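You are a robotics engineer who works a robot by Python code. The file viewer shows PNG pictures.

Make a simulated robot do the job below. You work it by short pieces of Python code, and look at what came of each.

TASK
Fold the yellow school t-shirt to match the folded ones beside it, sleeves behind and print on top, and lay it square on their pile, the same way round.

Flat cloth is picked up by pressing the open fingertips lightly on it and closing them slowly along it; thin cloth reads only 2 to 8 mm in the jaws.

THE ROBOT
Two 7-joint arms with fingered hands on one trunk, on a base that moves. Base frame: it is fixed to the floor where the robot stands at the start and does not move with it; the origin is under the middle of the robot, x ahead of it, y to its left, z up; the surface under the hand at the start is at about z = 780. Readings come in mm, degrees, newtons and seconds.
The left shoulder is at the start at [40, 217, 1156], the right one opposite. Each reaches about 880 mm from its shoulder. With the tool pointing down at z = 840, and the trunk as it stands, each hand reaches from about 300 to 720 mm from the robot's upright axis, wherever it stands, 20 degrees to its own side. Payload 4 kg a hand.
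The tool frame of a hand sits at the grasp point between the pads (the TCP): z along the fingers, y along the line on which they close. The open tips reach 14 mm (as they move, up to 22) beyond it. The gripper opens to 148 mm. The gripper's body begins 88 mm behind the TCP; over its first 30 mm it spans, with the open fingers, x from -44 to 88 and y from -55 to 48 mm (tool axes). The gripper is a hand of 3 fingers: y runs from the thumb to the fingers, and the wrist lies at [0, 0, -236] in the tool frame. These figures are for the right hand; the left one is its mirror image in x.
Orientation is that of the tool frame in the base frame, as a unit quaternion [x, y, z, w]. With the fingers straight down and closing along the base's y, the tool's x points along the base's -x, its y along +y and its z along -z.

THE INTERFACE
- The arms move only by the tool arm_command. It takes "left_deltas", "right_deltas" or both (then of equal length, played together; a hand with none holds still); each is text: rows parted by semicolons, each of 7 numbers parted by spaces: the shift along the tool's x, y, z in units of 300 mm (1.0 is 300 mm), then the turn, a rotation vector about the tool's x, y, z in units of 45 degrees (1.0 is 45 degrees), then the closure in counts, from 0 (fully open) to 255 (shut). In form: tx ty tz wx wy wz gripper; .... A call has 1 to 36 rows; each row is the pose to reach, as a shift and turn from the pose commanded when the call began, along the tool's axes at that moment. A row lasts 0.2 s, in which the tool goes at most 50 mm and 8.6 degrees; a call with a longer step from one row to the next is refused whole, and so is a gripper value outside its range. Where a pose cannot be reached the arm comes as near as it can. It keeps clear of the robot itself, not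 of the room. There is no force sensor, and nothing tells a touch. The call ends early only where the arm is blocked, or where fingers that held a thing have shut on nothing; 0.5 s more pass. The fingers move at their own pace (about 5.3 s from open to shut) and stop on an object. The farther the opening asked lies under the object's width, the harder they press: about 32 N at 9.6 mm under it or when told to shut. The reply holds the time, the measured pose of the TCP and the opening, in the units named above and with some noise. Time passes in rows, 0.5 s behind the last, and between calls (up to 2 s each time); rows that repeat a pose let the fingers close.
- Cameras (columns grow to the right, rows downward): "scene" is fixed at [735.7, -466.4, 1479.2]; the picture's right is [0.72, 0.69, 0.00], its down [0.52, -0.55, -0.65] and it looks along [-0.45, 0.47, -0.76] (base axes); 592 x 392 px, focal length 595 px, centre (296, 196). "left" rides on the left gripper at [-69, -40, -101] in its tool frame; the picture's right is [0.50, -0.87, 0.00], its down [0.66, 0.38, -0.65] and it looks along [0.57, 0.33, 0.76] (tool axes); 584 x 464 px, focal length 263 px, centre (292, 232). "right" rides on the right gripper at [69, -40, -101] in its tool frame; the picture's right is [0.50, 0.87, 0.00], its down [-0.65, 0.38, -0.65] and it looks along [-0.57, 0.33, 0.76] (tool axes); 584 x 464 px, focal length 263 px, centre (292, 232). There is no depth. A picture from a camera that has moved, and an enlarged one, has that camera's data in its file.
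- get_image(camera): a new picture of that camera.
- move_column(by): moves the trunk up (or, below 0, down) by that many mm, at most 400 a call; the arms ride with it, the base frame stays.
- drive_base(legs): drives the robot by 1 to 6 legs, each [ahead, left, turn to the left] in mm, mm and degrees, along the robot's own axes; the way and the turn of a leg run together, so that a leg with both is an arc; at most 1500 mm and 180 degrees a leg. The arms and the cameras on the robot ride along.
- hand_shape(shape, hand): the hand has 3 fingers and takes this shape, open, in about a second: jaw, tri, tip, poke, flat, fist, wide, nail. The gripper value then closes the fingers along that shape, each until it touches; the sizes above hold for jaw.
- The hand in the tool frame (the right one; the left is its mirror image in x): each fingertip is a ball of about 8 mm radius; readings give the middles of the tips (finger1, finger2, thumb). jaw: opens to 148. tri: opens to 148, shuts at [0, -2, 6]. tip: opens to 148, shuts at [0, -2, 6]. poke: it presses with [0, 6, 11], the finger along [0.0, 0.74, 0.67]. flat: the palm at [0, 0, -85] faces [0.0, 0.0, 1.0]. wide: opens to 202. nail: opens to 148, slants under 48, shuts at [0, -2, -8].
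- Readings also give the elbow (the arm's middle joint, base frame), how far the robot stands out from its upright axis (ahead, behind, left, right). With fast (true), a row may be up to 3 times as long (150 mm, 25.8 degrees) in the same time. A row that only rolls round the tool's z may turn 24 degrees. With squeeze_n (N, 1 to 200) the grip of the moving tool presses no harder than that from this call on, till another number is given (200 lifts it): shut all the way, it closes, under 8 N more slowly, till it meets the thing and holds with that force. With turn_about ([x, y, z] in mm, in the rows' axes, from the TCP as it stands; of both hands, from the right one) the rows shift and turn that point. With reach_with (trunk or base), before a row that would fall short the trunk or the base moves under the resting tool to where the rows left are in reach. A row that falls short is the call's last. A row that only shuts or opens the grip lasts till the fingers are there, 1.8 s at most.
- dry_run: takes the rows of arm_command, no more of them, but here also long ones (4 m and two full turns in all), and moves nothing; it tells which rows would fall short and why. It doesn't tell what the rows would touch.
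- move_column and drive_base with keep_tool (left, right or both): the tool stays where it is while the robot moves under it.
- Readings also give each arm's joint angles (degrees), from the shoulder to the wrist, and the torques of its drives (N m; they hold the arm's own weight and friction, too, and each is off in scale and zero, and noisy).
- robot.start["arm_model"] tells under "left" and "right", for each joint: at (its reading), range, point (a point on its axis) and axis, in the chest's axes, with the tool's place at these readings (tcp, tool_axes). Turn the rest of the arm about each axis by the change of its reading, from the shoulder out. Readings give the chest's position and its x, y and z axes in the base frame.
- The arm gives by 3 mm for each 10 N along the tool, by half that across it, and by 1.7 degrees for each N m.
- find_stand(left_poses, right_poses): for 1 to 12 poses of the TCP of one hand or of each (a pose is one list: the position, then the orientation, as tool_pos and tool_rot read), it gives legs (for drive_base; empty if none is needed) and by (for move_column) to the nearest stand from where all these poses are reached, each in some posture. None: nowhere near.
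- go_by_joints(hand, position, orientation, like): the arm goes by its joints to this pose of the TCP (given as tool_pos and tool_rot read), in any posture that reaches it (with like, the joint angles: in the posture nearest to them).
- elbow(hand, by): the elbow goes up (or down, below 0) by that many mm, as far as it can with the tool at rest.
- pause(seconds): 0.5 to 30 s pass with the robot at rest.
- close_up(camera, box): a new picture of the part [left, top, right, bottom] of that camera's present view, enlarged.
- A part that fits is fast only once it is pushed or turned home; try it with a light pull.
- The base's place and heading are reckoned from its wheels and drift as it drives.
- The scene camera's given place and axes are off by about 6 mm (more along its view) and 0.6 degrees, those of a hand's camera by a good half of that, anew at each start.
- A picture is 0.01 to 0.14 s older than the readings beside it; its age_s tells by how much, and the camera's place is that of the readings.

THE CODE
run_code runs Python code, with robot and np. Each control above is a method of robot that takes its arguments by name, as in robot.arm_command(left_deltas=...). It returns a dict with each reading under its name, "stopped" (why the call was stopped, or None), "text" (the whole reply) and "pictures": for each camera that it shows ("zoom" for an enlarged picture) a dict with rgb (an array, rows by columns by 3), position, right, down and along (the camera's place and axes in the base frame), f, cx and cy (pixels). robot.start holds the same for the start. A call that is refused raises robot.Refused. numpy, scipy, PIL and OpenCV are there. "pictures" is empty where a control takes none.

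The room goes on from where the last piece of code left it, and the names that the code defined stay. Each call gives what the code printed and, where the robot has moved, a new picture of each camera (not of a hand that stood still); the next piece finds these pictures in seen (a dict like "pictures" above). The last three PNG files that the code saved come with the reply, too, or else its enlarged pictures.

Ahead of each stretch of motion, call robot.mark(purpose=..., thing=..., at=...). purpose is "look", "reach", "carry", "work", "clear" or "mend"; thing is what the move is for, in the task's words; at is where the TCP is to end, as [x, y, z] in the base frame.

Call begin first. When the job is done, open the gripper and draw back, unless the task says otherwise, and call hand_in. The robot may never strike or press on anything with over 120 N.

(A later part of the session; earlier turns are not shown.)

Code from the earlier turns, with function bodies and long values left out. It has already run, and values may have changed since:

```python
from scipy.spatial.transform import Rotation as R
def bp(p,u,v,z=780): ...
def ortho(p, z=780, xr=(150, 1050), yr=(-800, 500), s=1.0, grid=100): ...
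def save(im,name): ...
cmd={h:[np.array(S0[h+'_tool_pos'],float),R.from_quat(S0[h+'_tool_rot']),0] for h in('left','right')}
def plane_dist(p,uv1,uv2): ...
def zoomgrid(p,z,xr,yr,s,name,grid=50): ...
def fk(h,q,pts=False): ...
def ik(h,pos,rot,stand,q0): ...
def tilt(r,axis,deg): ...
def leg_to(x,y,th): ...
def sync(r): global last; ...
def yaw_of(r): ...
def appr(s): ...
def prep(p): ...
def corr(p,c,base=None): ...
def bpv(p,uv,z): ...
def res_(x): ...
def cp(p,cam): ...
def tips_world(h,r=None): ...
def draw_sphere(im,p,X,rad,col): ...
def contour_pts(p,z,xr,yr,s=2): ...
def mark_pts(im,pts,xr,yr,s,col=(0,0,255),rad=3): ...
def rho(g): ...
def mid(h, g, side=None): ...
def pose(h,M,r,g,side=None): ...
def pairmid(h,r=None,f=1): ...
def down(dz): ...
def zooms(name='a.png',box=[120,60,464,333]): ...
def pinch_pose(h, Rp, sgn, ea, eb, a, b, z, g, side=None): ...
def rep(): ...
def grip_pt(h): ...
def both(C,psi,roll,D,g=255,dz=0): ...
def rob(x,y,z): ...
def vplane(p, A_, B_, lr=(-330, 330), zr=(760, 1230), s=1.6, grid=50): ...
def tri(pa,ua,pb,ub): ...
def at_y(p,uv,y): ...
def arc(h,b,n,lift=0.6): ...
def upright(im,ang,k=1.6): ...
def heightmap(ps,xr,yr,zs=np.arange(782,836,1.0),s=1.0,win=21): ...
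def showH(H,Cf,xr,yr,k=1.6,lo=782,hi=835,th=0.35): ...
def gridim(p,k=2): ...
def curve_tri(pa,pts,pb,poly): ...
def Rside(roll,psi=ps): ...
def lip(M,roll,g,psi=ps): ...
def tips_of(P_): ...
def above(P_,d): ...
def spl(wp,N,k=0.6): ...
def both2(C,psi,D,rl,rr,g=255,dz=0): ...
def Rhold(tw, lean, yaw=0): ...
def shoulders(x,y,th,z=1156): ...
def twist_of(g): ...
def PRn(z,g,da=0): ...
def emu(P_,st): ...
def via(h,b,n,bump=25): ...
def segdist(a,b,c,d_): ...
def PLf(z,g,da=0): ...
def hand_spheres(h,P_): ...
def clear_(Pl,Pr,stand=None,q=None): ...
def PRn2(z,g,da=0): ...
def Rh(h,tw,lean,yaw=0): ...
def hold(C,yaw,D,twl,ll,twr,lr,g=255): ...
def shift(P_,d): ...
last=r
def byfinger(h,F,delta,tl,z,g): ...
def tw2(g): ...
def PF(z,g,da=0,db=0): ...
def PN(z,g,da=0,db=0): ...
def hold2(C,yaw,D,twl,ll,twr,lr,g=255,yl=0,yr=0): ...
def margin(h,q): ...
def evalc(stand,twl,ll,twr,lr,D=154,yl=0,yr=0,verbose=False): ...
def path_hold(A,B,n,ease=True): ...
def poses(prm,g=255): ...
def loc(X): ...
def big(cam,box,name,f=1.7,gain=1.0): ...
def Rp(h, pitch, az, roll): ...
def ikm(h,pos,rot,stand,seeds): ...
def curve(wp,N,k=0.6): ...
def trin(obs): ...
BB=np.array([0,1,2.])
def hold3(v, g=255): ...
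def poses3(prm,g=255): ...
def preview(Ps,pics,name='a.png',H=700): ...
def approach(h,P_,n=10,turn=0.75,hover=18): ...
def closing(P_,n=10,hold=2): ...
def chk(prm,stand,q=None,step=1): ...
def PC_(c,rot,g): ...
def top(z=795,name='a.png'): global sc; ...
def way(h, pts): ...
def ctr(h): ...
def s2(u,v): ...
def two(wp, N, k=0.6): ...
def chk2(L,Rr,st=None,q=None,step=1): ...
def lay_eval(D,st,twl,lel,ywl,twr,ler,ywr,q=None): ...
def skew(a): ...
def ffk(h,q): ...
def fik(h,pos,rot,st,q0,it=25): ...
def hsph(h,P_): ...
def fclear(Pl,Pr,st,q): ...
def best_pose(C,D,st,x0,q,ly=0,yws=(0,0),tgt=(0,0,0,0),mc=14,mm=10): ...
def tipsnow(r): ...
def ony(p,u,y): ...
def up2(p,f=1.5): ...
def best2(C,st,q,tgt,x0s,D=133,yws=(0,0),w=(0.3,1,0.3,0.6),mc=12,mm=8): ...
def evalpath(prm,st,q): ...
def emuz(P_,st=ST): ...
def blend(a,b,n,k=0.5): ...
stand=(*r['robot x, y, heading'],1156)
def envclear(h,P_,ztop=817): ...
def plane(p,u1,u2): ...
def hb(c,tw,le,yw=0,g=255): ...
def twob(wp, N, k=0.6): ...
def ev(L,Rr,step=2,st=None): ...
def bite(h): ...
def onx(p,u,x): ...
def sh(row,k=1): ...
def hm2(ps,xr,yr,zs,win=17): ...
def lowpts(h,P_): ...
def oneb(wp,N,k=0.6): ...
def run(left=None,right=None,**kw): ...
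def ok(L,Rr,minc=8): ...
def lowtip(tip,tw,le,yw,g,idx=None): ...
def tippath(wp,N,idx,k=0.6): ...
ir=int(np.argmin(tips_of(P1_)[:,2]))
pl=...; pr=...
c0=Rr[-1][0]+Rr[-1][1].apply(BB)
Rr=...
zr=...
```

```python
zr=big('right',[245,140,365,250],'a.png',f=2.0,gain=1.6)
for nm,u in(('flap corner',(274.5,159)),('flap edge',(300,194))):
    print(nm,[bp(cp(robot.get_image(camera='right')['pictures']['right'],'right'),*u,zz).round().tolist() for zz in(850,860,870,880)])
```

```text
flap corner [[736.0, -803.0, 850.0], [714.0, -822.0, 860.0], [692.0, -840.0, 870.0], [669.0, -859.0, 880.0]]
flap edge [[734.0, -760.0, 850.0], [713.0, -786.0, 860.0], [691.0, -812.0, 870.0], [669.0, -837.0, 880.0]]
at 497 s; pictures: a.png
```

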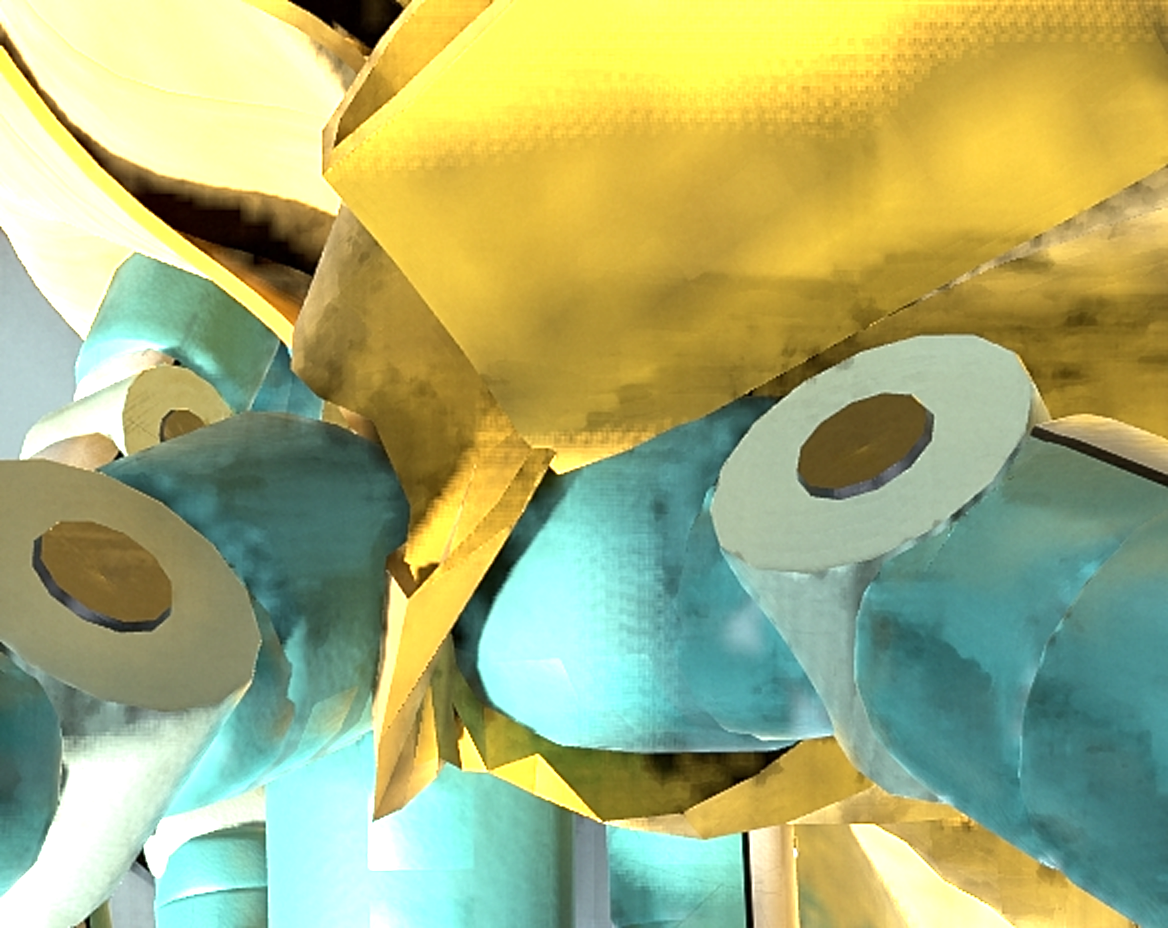

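```python
L=oneb([[*bite('left'),33,25,3,250],[780,-760,880,32,22,3,228],[790,-775,935,28,14,2,180],[795,-800,978,24,6,0,130]],13,k=0.5)
Rr=[cmd['right']]*3+oneb([[*bite('right'),45,-25,52,255],[679,-826,900,45,-25,52,255],[679,-842,903,45,-25,52,255],[678,-852,892,45,-25,52,255]],10,k=0.5)
if ok(L,Rr):
    robot.mark(purpose='work',thing='near shoulder of the yellow t-shirt',at=[678,-852,893])
    r=run(L,Rr)
    pl=cp(robot.get_image(camera='left')['pictures']['left'],'left')
    zl=big('left',[140,110,470,420],'a.png',f=2.0,gain=0.95)
    zr=big('right',[140,20,520,360],'b.png',f=2.0,gain=1.15)
    save(ortho(pl,850,(600,890),(-910,-590),3,25),'c.png')
```

```text
clr 38.0 err [0. 0.] marg [30. 22.] env [27. 49.]
every row is in reach
time_s 500.4
left_tool_pos [794.2, -799.9, 980.5]
left_tool_rot [-0.012, 0.976, -0.053, 0.209]
left_gripper_width 71.8
left_joint angles [96.5, 13.0, -98.7, 39.3, -118.1, 82.0, -63.5]
right_tool_pos [677.2, -853.3, 894.1]
right_tool_rot [-0.321, 0.847, 0.018, 0.423]
right_gripper_width 18.6
right_joint angles [78.2, 12.2, -90.4, 76.4, -139.0, 45.7, 94.8]
chest position [14.0, -712.7, 1155.2]
at 500 s; pictures: scene, right, left, a.png, b.png, c.png
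```

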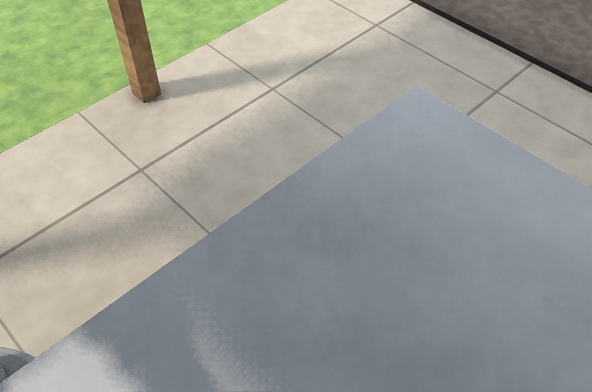

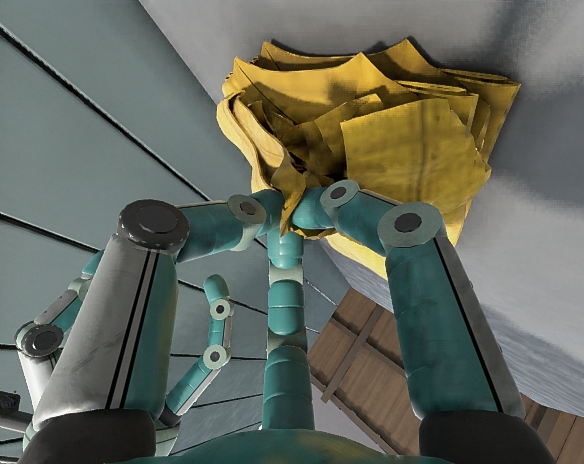

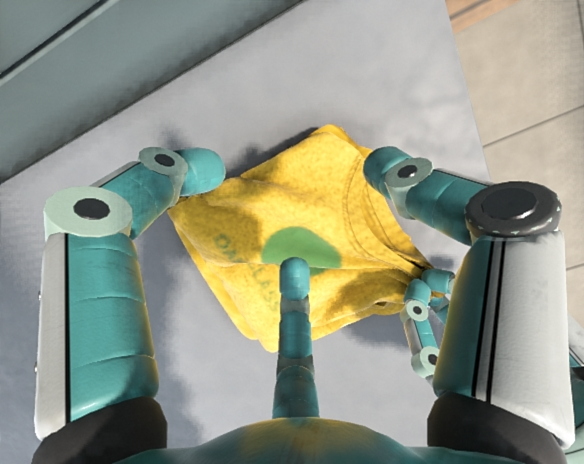

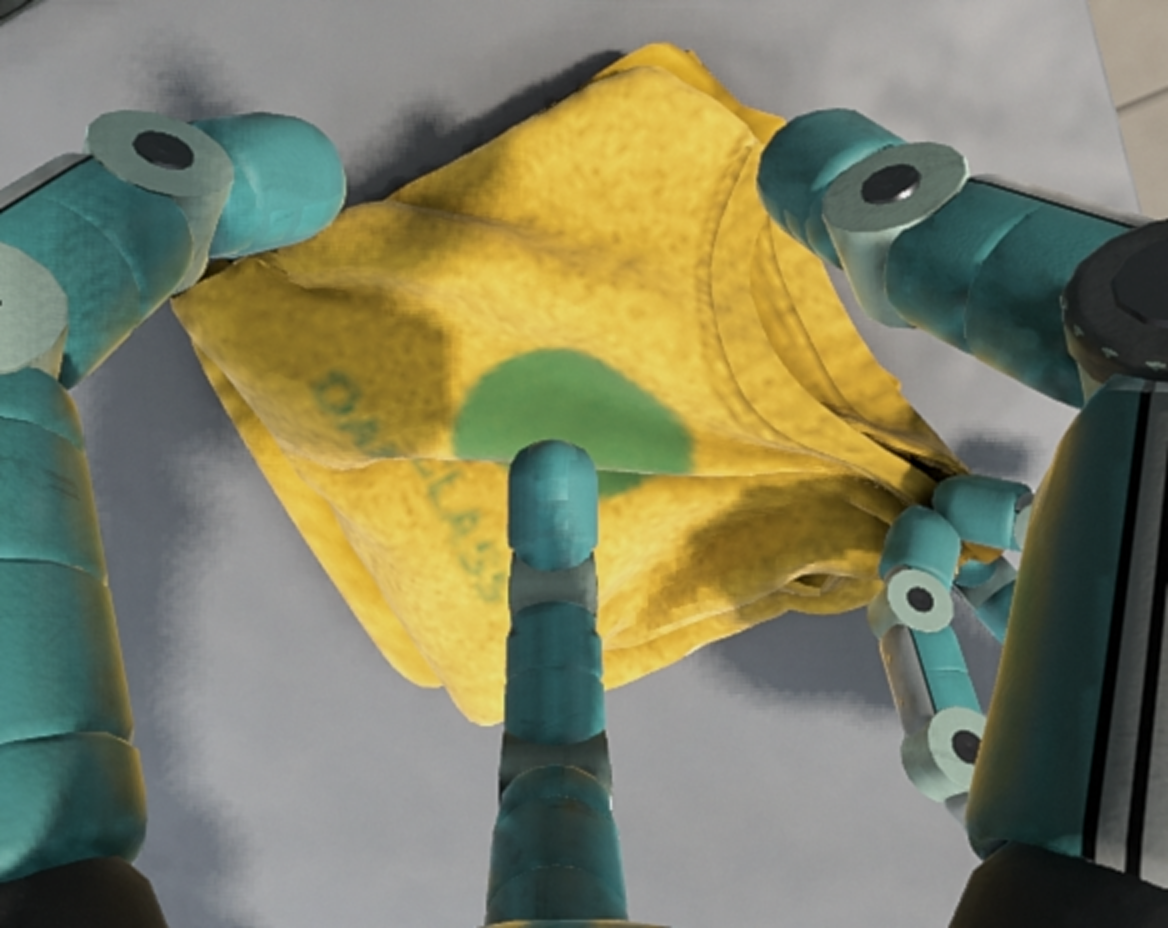

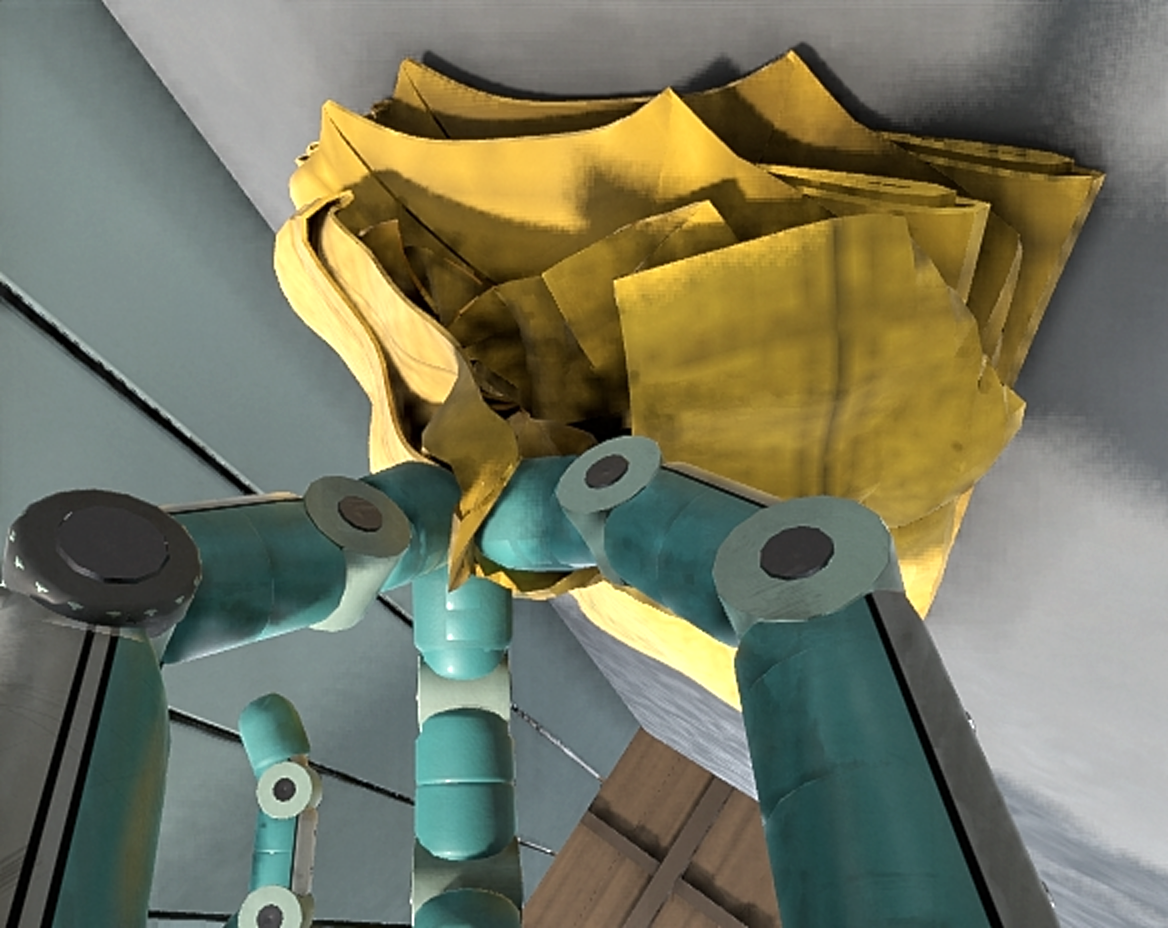

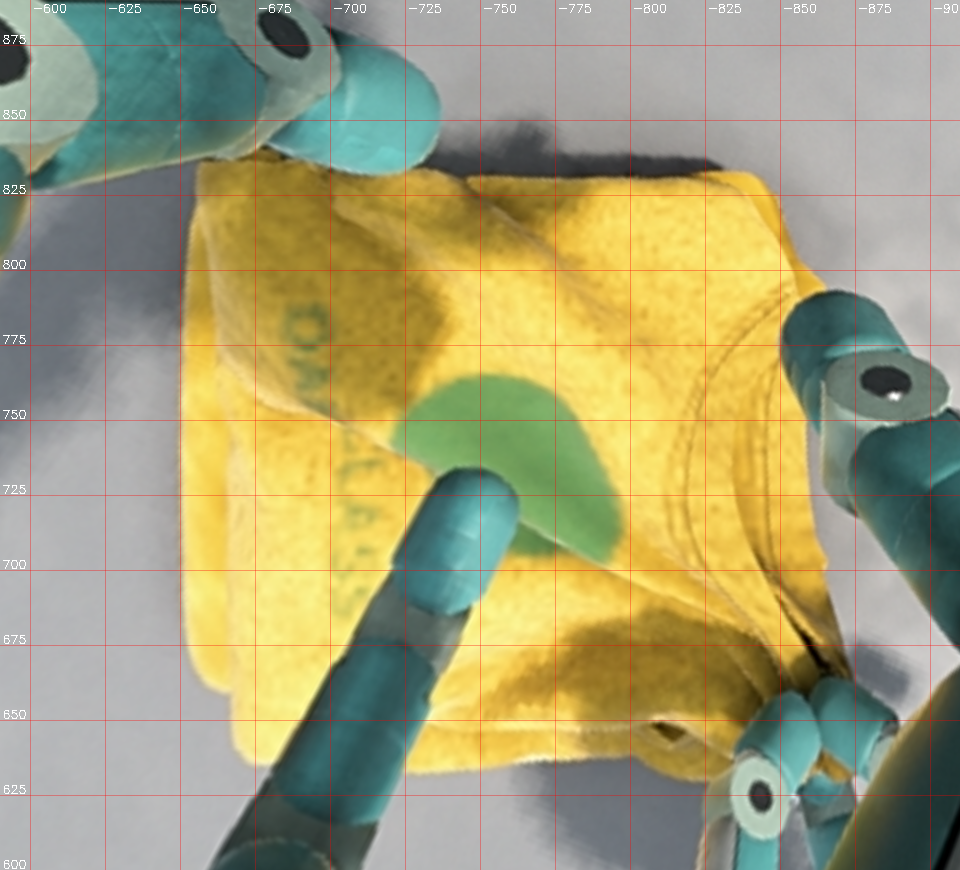

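```python
Ra=oneb([[*bite('right'),45,-25,52,255],[682,-855,875,45,-25,52,255],[684,-857,857,45,-25,52,255]],5,k=0.5)
t1=tips_of(Ra[-1])[ir]; print(t1.round())
Rb=tippath([[*t1,45,-25,52,255],[t1[0]-10,t1[1]-5,t1[2]+0,45,-25,52,215],[t1[0]-24,t1[1]-14,t1[2]+3,45,-25,52,180],[t1[0]-42,t1[1]-24,t1[2]+12,44,-24,48,160]],10,ir,k=1.0)
c1=Rb[-1][0]+Rb[-1][1].apply(BB)
Rc=oneb([[*c1,44,-24,48,160],[c1[0]-25,c1[1]-2,c1[2]+22,38,-20,34,152],[610,-862,940,30,-16,14,150],[592,-845,955,26,-14,6,150]],10,k=0.6)
Rr=Ra+Rb+Rc
if ok(None,Rr):
    robot.mark(purpose='work',thing='near shoulder of the yellow t-shirt',at=[684,-857,858])
    r=run(None,Ra,quiet=True)
    robot.mark(purpose='clear',thing='near shoulder of the yellow t-shirt',at=[592,-845,956])
    r=run(None,Rb+Rc)
    pl=cp(robot.get_image(camera='left')['pictures']['left'],'left'); pr=cp(robot.get_image(camera='right')['pictures']['right'],'right')
    zl=big('left',[140,110,470,420],'a.png',f=2.0,gain=0.95)
    zr=big('right',[160,20,440,260],'b.png',f=2.0,gain=0.95)
    save(ortho(pl,850,(600,890),(-910,-590),3,25),'c.png')
```

```text
[ 681. -857.  847.]
clr 80.0 err [0. 0.] marg [33. 25.] env [146.  21.]
every row is in reach
time_s 506.3
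left_tool_pos [794.3, -799.9, 980.6]
left_tool_rot [-0.012, 0.976, -0.054, 0.209]
left_gripper_width 71.8
left_joint angles [95.9, 13.1, -98.7, 39.5, -118.2, 81.4, -63.0]
right_tool_pos [591.5, -846.5, 956.9]
right_tool_rot [-0.023, 0.967, 0.106, 0.23]
right_gripper_width 57.8
right_joint angles [88.6, 12.9, -87.2, 86.8, -128.3, 78.6, 121.4]
chest position [14.0, -712.6, 1161.2]
at 506 s; pictures: scene, right, a.png, b.png, c.png
```

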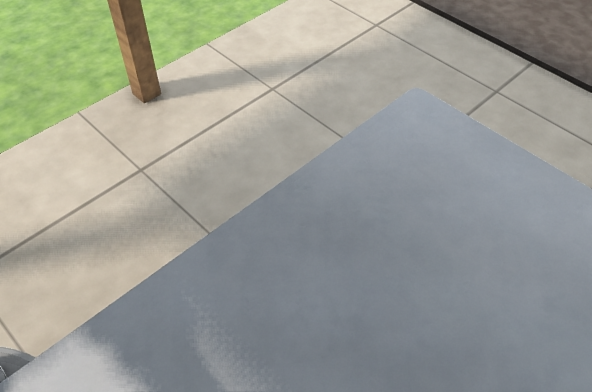

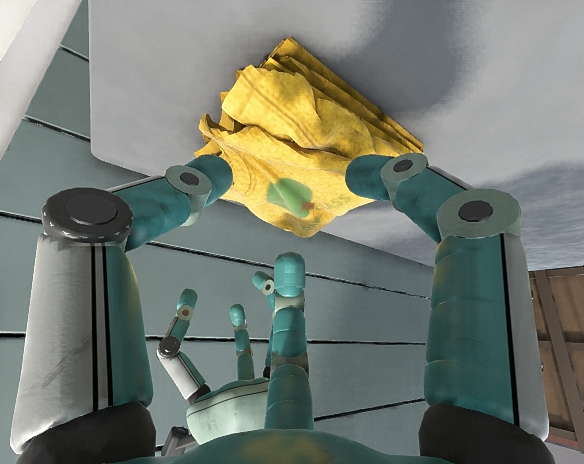

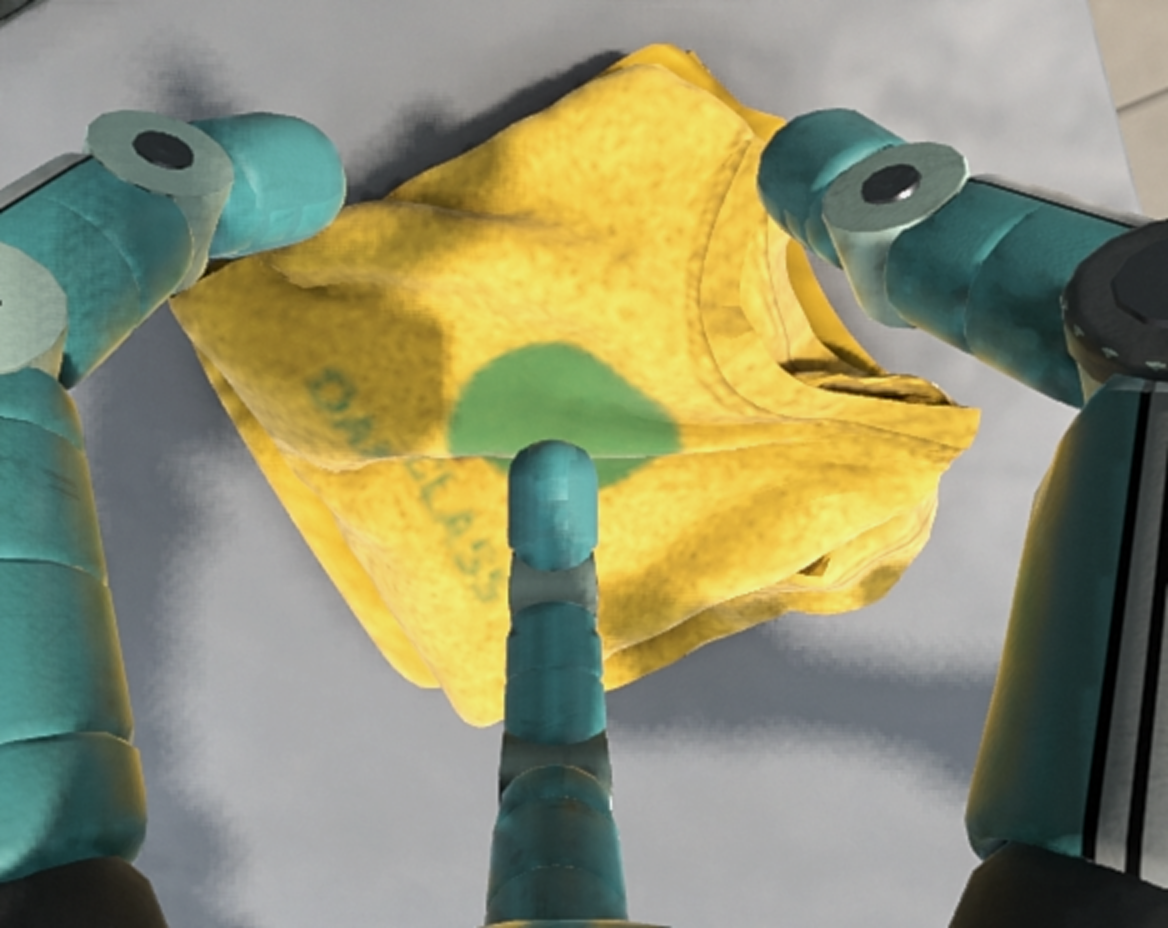

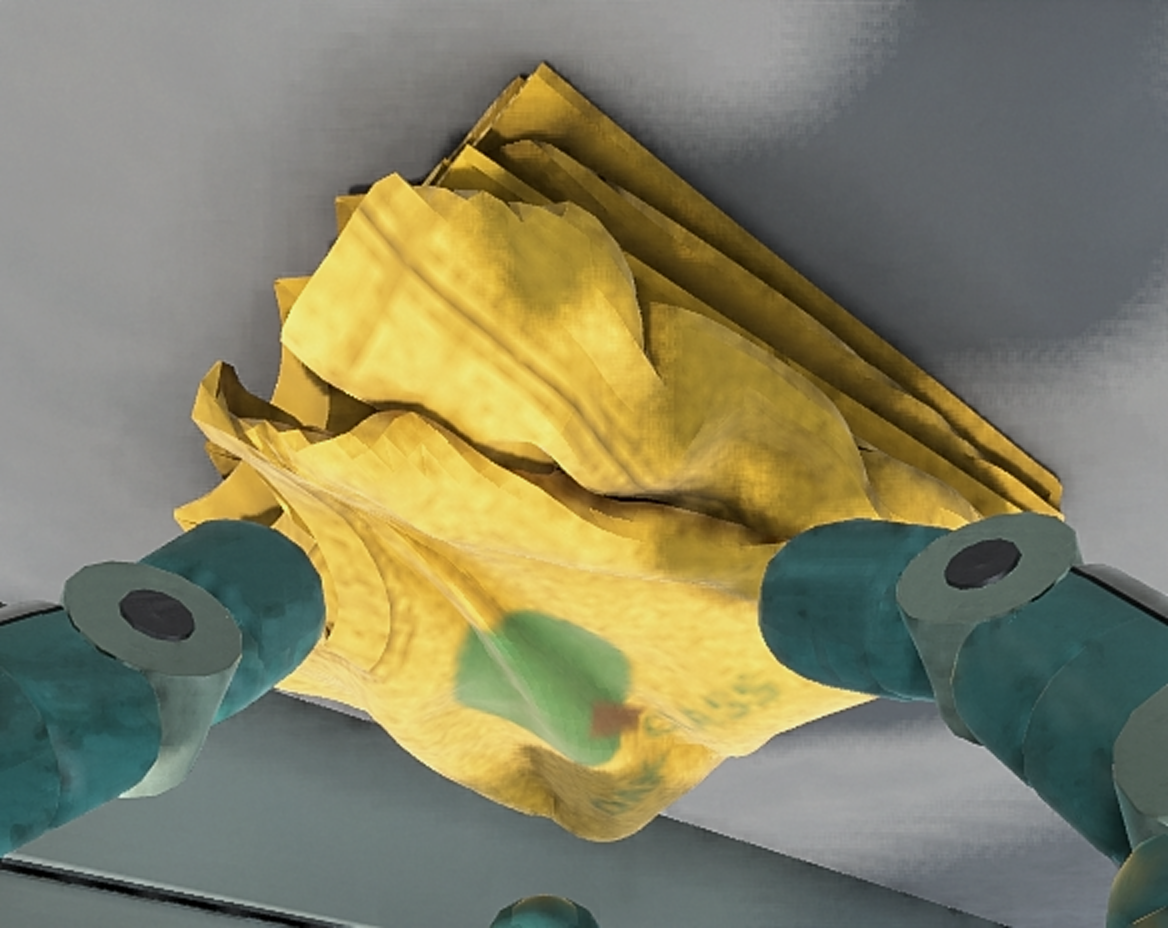

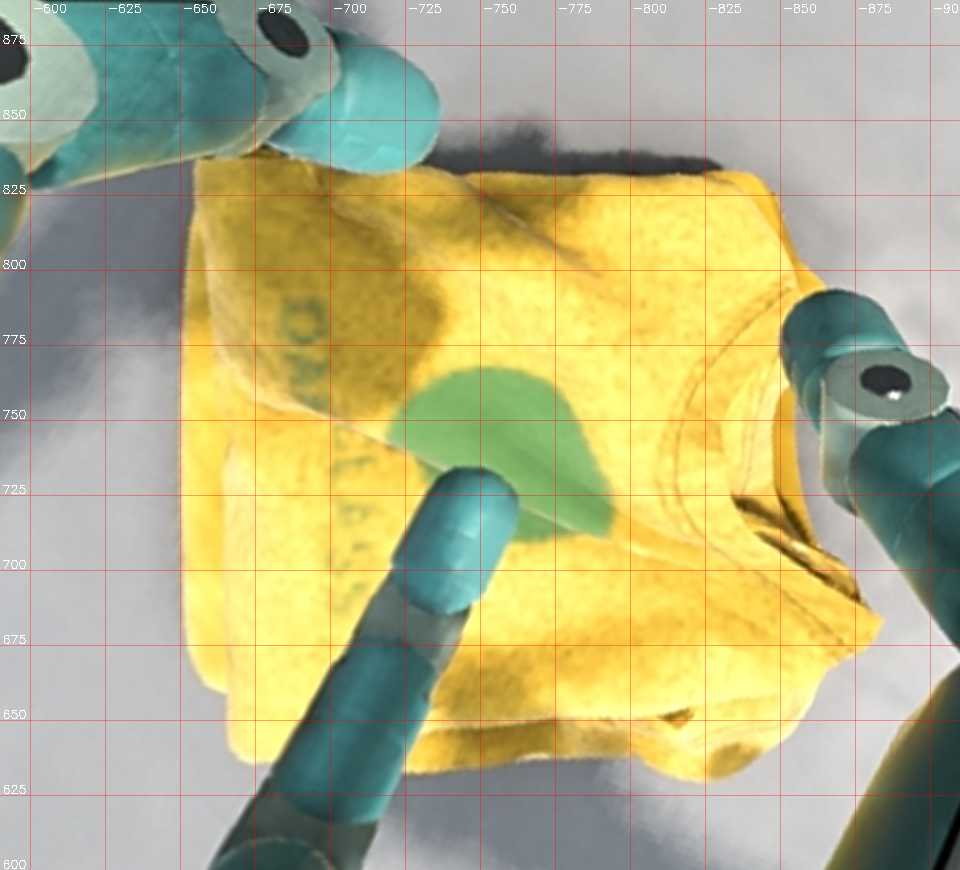

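```python
for nm,a,b in(('near tip',(978,412),(217,362)),('near sh',(935,505),(412,412)),('text O',(328,385),(612,800)),('text S',(490,590),(762,690)),('circle top',(682,440),(458,665)),('neck',(738,300),(385,620)),('hem corner',(880,600),(395,175)),('ridge end',(330,468),(700,745))):
    print(nm,trin([(zl,a),(zr,b)]))
PL=cp(robot.close_up(camera='left',box=[150,110,450,380])['pictures']['zoom'],'left')
PR=cp(robot.close_up(camera='right',box=[185,55,440,245])['pictures']['zoom'],'right')
xr,yr=(610,860),(-900,-610)
H,Cf=hm2([PL,PR],xr,yr,np.arange(812,900,1.0),win=21)
save(showH(H+(782-817),Cf,xr,yr,k=3.2,lo=782,hi=850,th=0.4),'a.png')
save(vplane(PR,np.array([775,-600,0.]),np.array([775,-880,0.]),lr=(-160,160),zr=(790,920),s=3.6,grid=20),'b.png')
```

```text
near tip (array([ 680.2, -883. ,  844.8]), [1.8, 1.8])
near sh (array([ 658.4, -852.3,  855.8]), [7.6, 7.6])
text O (array([ 787.3, -700.8,  868.2]), [0.2, 0.2])
text S (array([ 695.6, -710.4,  862.1]), [0.1, 0.1])
circle top (array([ 723. , -797.6,  871.4]), [0.9, 0.9])
neck (array([ 748. , -821.9,  851.2]), [9.0, 9.0])
hem corner (array([ 623.7, -847.9,  835.4]), [17.0, 17.0])
ridge end (array([ 759.4, -678.3,  850.7]), [2.7, 2.7])
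at 506 s; pictures: a.png, b.png
```

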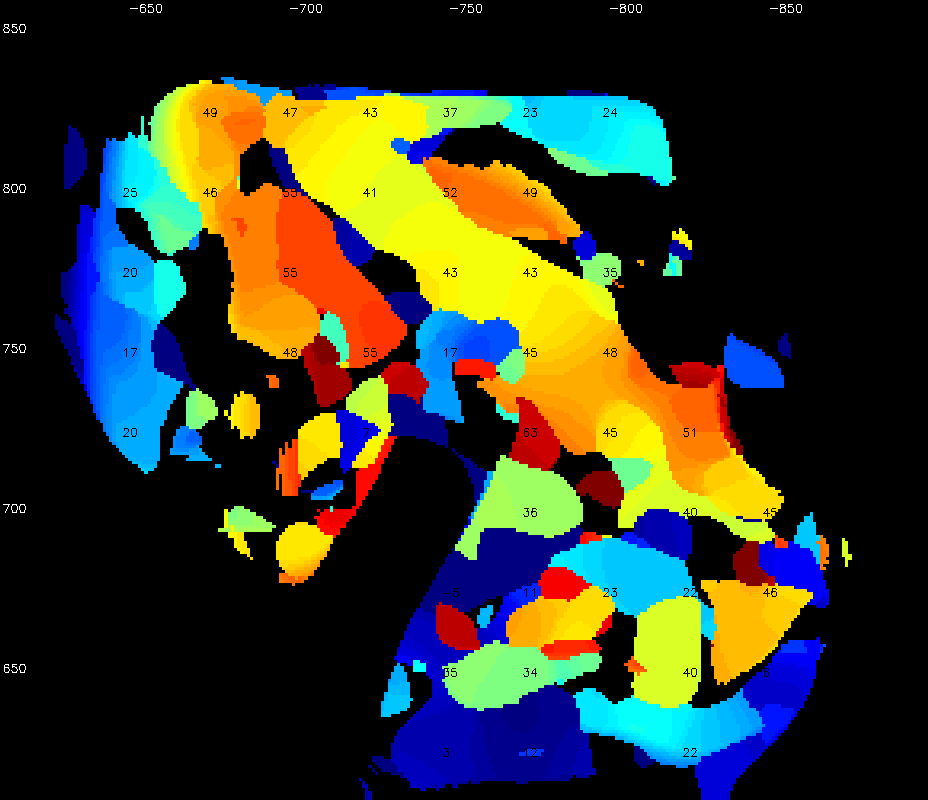

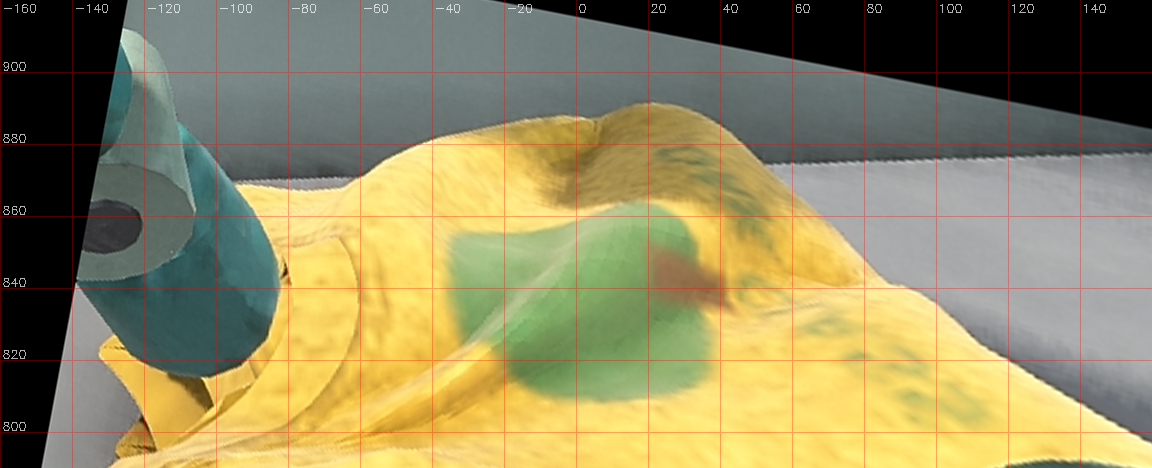

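```python
La=oneb([[*bite('left'),24,6,0,130],[803,-800,935,29,13,8,185],[808,-808,892,33,19,14,238],[809,-812,872,34,20,15,250]],13,k=0.5)
Lb=oneb([[809,-812,872,34,20,15,250],[809,-812,846,34,20,15,250]],4,k=0.5)
Lc=oneb([[809,-812,846,34,20,15,250],[812,-842,845,35,21,15,250]],6,k=0.7)
Ld=oneb([[812,-842,845,35,21,15,250],[811,-843,872,34,19,14,236],[803,-835,925,30,13,7,185],[790,-805,982,24,6,0,125]],13,k=0.5)
Rr=oneb([[*bite('right'),26,-14,6,150],[560,-852,955,24,-12,6,150]],8,k=0.5)
L=La+Lb+Lc+Ld
if ok(L,Rr):
    Rr=Rr+[Rr[-1]]*(len(L)-len(Rr))
    robot.mark(purpose='work',thing='far shoulder of the yellow t-shirt',at=[812,-842,846])
    r=run(L,Rr)
    pl=cp(robot.get_image(camera='left')['pictures']['left'],'left'); pr=cp(robot.get_image(camera='right')['pictures']['right'],'right')
    zl=big('left',[140,90,470,400],'a.png',f=2.0,gain=0.95)
    zr=big('right',[160,40,440,280],'b.png',f=2.0,gain=0.95)
    save(ortho(pl,850,(600,890),(-920,-600),3,25),'c.png')
```

```text
clr 45.0 err [0. 0.] marg [33. 36.] env [ 18. 143.]
every row is in reach
time_s 514.1
left_tool_pos [789.1, -805.5, 984.3]
left_tool_rot [-0.014, 0.977, -0.052, 0.207]
left_gripper_width 74.5
left_joint angles [96.5, 12.9, -99.1, 40.6, -118.2, 82.1, -61.8]
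right_tool_pos [559.3, -853.5, 956.9]
right_tool_rot [-0.029, 0.972, 0.094, 0.211]
right_gripper_width 57.8
right_joint angles [89.9, 15.6, -88.3, 93.7, -128.7, 82.0, 123.7]
chest position [13.9, -712.9, 1161.2]
at 514 s; pictures: scene, right, left, a.png, b.png, c.png
```

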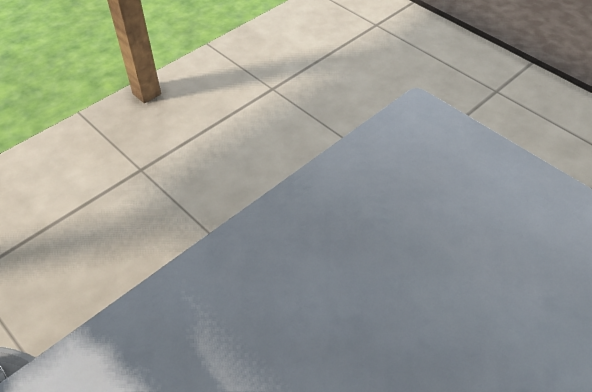

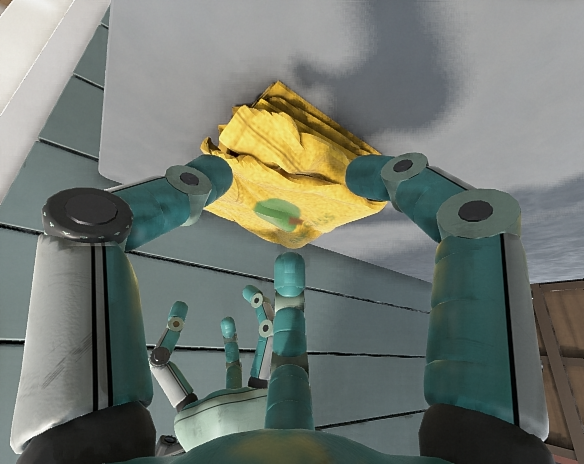

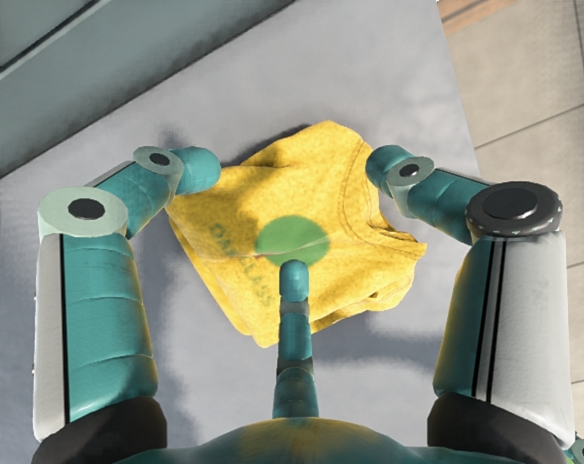

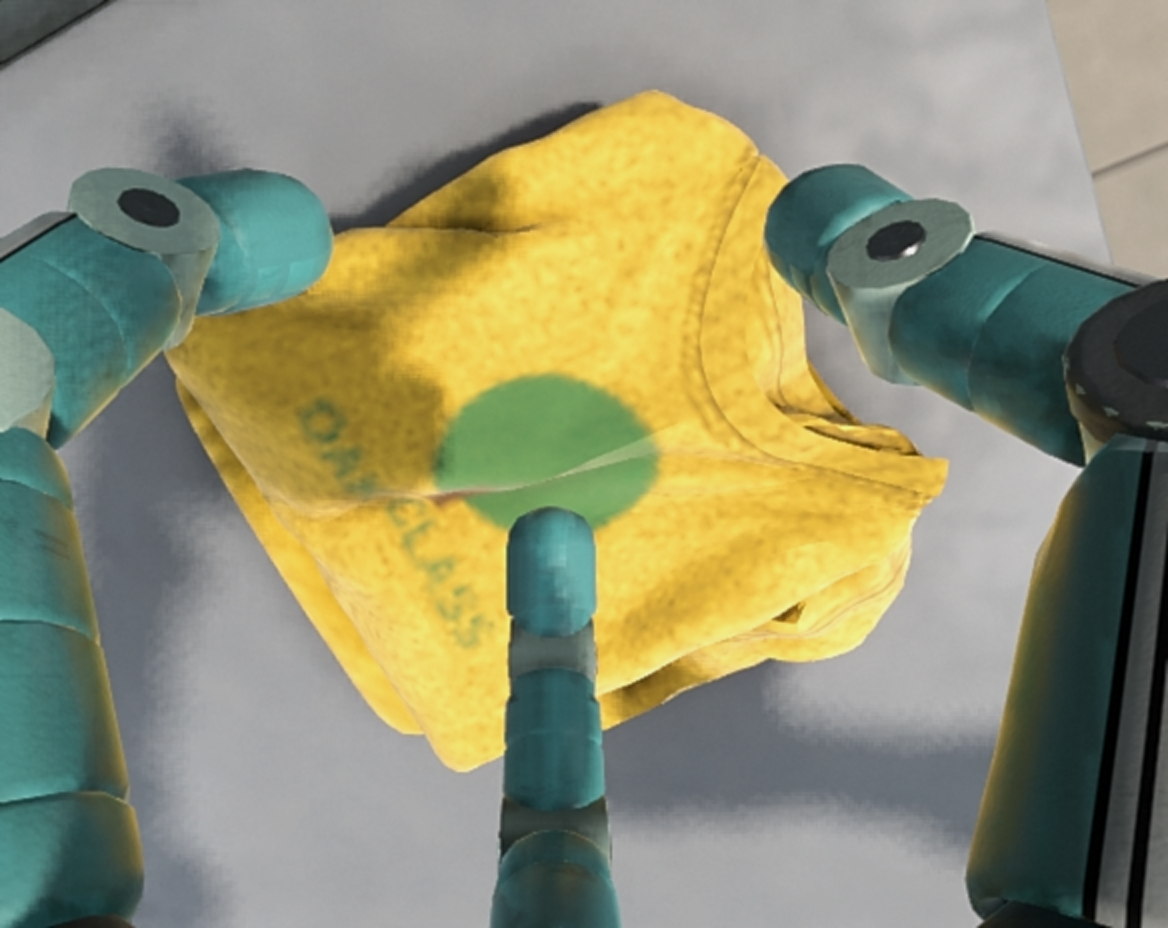

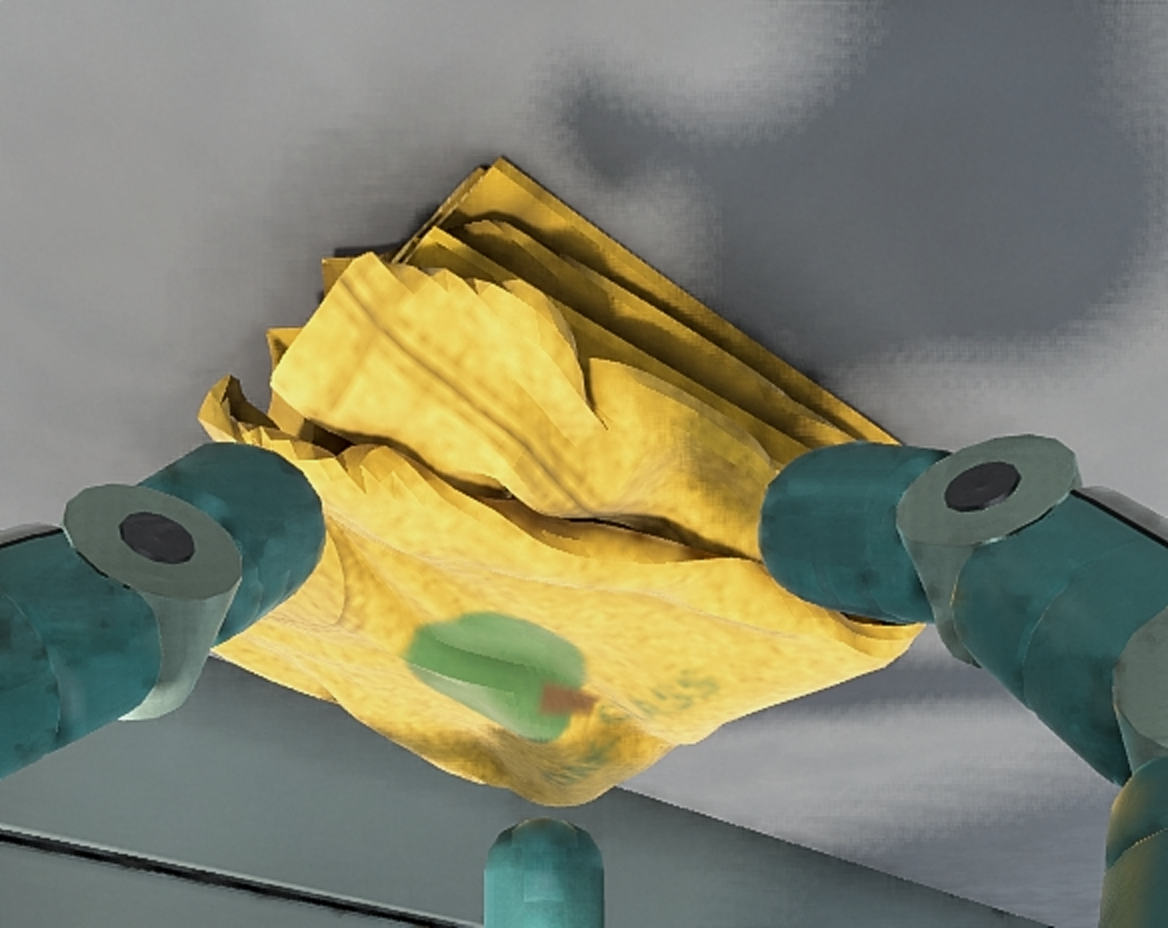

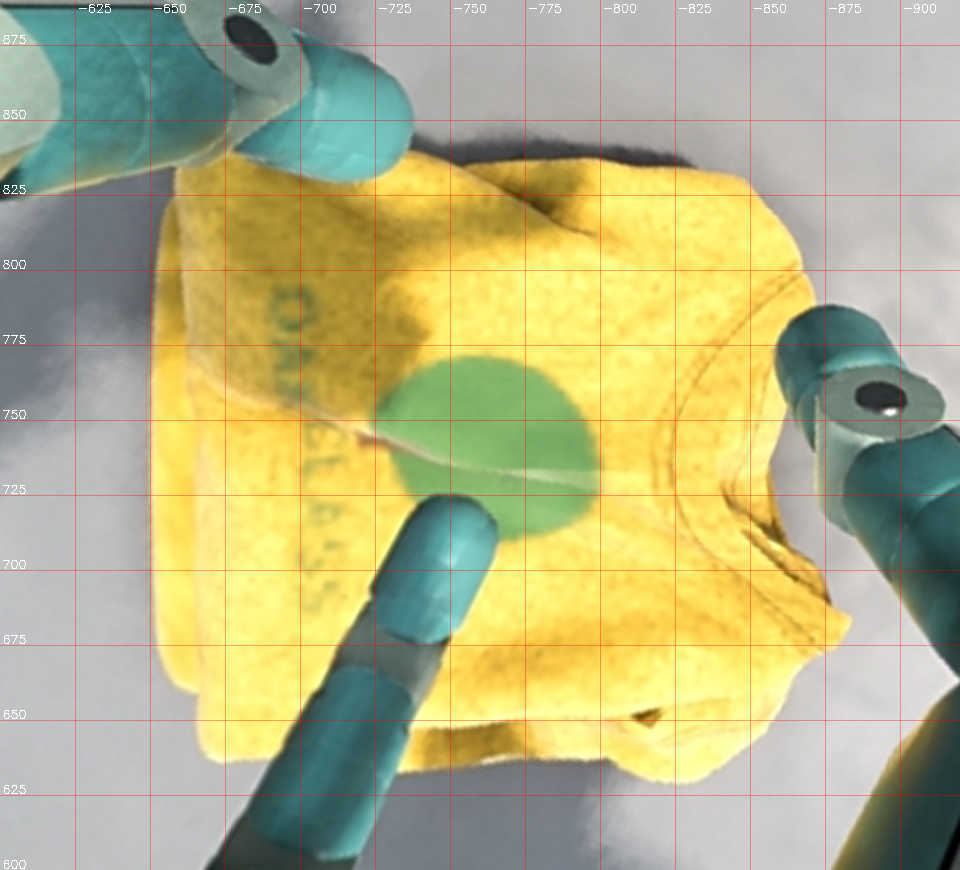

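```python
qn={'left':np.array(last['left_joint angles']),'right':np.array(last['right_joint angles'])}
def down_yaw(tw,le):
    r_=R.from_euler('x',-le,degrees=True)*R.from_euler('y',-tw,degrees=True); d=r_.inv().apply([0,0,-1]); return np.degrees(np.arctan2(d[1],d[0]))
for tw,le in((5,60),(12,60),(20,58),(12,50),(5,45)):
    yw=down_yaw(tw,le)-90
    for y in(-672,-635):
        P_=hb([732,y,841],tw,le,yw,175); q,e,K=fik('left',P_[0],P_[1],stand,qn['left'],it=60)
        print(tw,le,round(yw),y,round(e),q.round(),round(margin('left',q).min()),envclear('left',P_),tips_of(P_).round().tolist(),np.round(K[1]))
print(trin([(zl,(318,410)),(zr,(565,770))]),trin([(zl,(478,632)),(zr,(705,690))]),trin([(zl,(432,497)),(zr,(590,705))]))
for u in[(178,365),(255,480),(320,560),(380,650),(450,765)]: print([bp(zl,*u,zz).round().tolist() for zz in(838,848,858)])
```

```text
5 60 3 -672 0 [  61.   41.  -64.   42.  -68.   74. -109.] 40 (6, 41) [[705.0, -671.0, 826.0], [758.0, -666.0, 826.0], [734.0, -691.0, 867.0]] [ 446. -408. 1026.]
5 60 3 -635 0 [  61.   43.  -65.   39.  -66.   79. -114.] 37 (8, 41) [[705.0, -634.0, 826.0], [758.0, -629.0, 826.0], [734.0, -654.0, 867.0]] [ 443. -394. 1031.]
12 60 7 -672 0 [ 56.  46. -60.  57. -68.  59. -93.] 55 (6, 41) [[705.0, -675.0, 826.0], [757.0, -662.0, 826.0], [737.0, -691.0, 867.0]] [ 427. -373. 1015.]
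12 60 7 -635 0 [ 55.  48. -61.  55. -65.  62. -98.] 53 (6, 41) [[705.0, -638.0, 826.0], [757.0, -625.0, 826.0], [737.0, -654.0, 867.0]] [ 421. -357. 1021.]
20 58 12 -672 0 [ 53.  50. -61.  70. -72.  42. -71.] 68 (6, 41) [[706.0, -679.0, 826.0], [755.0, -658.0, 826.0], [740.0, -690.0, 867.0]] [ 412. -347. 1013.]
20 58 12 -635 0 [ 51.  53. -60.  68. -68.  45. -78.] 66 (6, 41) [[706.0, -642.0, 826.0], [755.0, -621.0, 826.0], [740.0, -653.0, 867.0]] [ 404. -329. 1019.]
12 50 10 -672 0 [ 62.  47. -68.  62. -78.  57. -77.] 60 (10, 45) [[705.0, -673.0, 827.0], [756.0, -659.0, 827.0], [738.0, -694.0, 863.0]] [ 437. -371. 1039.]
12 50 10 -635 0 [ 61.  50. -68.  61. -75.  59. -83.] 59 (10, 45) [[705.0, -636.0, 827.0], [756.0, -622.0, 827.0], [738.0, -657.0, 863.0]] [ 429. -353. 1044.]
5 45 5 -672 0 [ 68.  42. -73.  51. -80.  70. -89.] 49 (12, 47) [[705.0, -668.0, 828.0], [758.0, -661.0, 828.0], [735.0, -697.0, 861.0]] [ 456. -403. 1057.]
5 45 5 -635 0 [ 68.  45. -74.  50. -78.  72. -94.] 48 (13, 47) [[705.0, -631.0, 828.0], [758.0, -624.0, 828.0], [735.0, -660.0, 861.0]] [ 450. -384. 1061.]
(array([ 792.1, -703.8,  862.1]), [1.1, 1.1]) (array([ 695.4, -712.7,  863.4]), [1.9, 1.9]) (array([ 746.8, -721.8,  854.8]), [0.1, 0.1])
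[[829.0, -653.0, 838.0], [828.0, -660.0, 848.0], [828.0, -666.0, 858.0]]
[[778.0, -655.0, 838.0], [779.0, -661.0, 848.0], [780.0, -668.0, 858.0]]
[[738.0, -660.0, 838.0], [741.0, -666.0, 848.0], [744.0, -673.0, 858.0]]
[[694.0, -661.0, 838.0], [698.0, -668.0, 848.0], [702.0, -674.0, 858.0]]
[[634.0, -661.0, 838.0], [640.0, -667.0, 848.0], [647.0, -673.0, 858.0]]
at 514 s; pictures: none, as the robot has not moved
```

```python
La=oneb([[*bite('left'),24,6,0,125],[770,-725,965,20,20,2,145],[742,-650,925,13,40,4,170],[733,-628,870,9,55,5,183],[732,-640,844,8,59,5,185],[732,-664,840,8,60,5,185]],20,k=0.6)
print(tips_of(La[-1]).round())
if ok(La,None):
    robot.mark(purpose='reach',thing='fold of the yellow t-shirt',at=[732,-664,841])
    r=run(La,None); tipsnow(r)
    zl=big('left',[60,20,560,400],'a.png',f=2.0,gain=1.0)
    zr=big('right',[160,40,500,300],'b.png',f=2.0,gain=0.95)
```

```text
[[ 708. -665.  827.]
 [ 755. -657.  827.]
 [ 735. -682.  863.]]
clr 111.0 err [0. 0.] marg [37. 36.] env [  6. 157.]
every row is in reach
time_s 518.6
left_tool_pos [731.2, -661.2, 842.3]
left_tool_rot [-0.073, 0.861, -0.502, 0.041]
left_gripper_width 40.3
left_joint angles [58.1, 44.4, -62.4, 49.6, -65.9, 67.1, -102.8]
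right_tool_pos [559.5, -852.9, 956.9]
right_tool_rot [-0.028, 0.973, 0.093, 0.211]
right_gripper_width 57.8
right_joint angles [89.9, 15.6, -88.2, 93.5, -128.6, 81.9, 123.5]
chest position [13.5, -711.3, 1161.2]
left [ 731.8 -662.8  841.9] [[756.2, -656.0, 827.8], [706.6, -663.7, 827.0], [734.3, -679.9, 864.3]] [[-25.6, 13.0, 6.3], [24.6, 14.2, 6.2], [0.1, -28.5, 5.6]] [22.26, 3.85, 2.6, 2.51, 0.18, -0.03, 0.14]
right [ 559.3 -853.4  956.6] [[530.3, -834.3, 941.0], [589.5, -832.8, 968.5], [565.7, -888.3, 944.5]] [[32.9, 18.3, 6.0], [-32.4, 18.9, 5.7], [0.1, -37.4, 6.8]] [18.58, 1.1, 7.32, 0.37, -0.26, -0.29, 0.02]
at 519 s; pictures: scene, left, a.png, b.png
```

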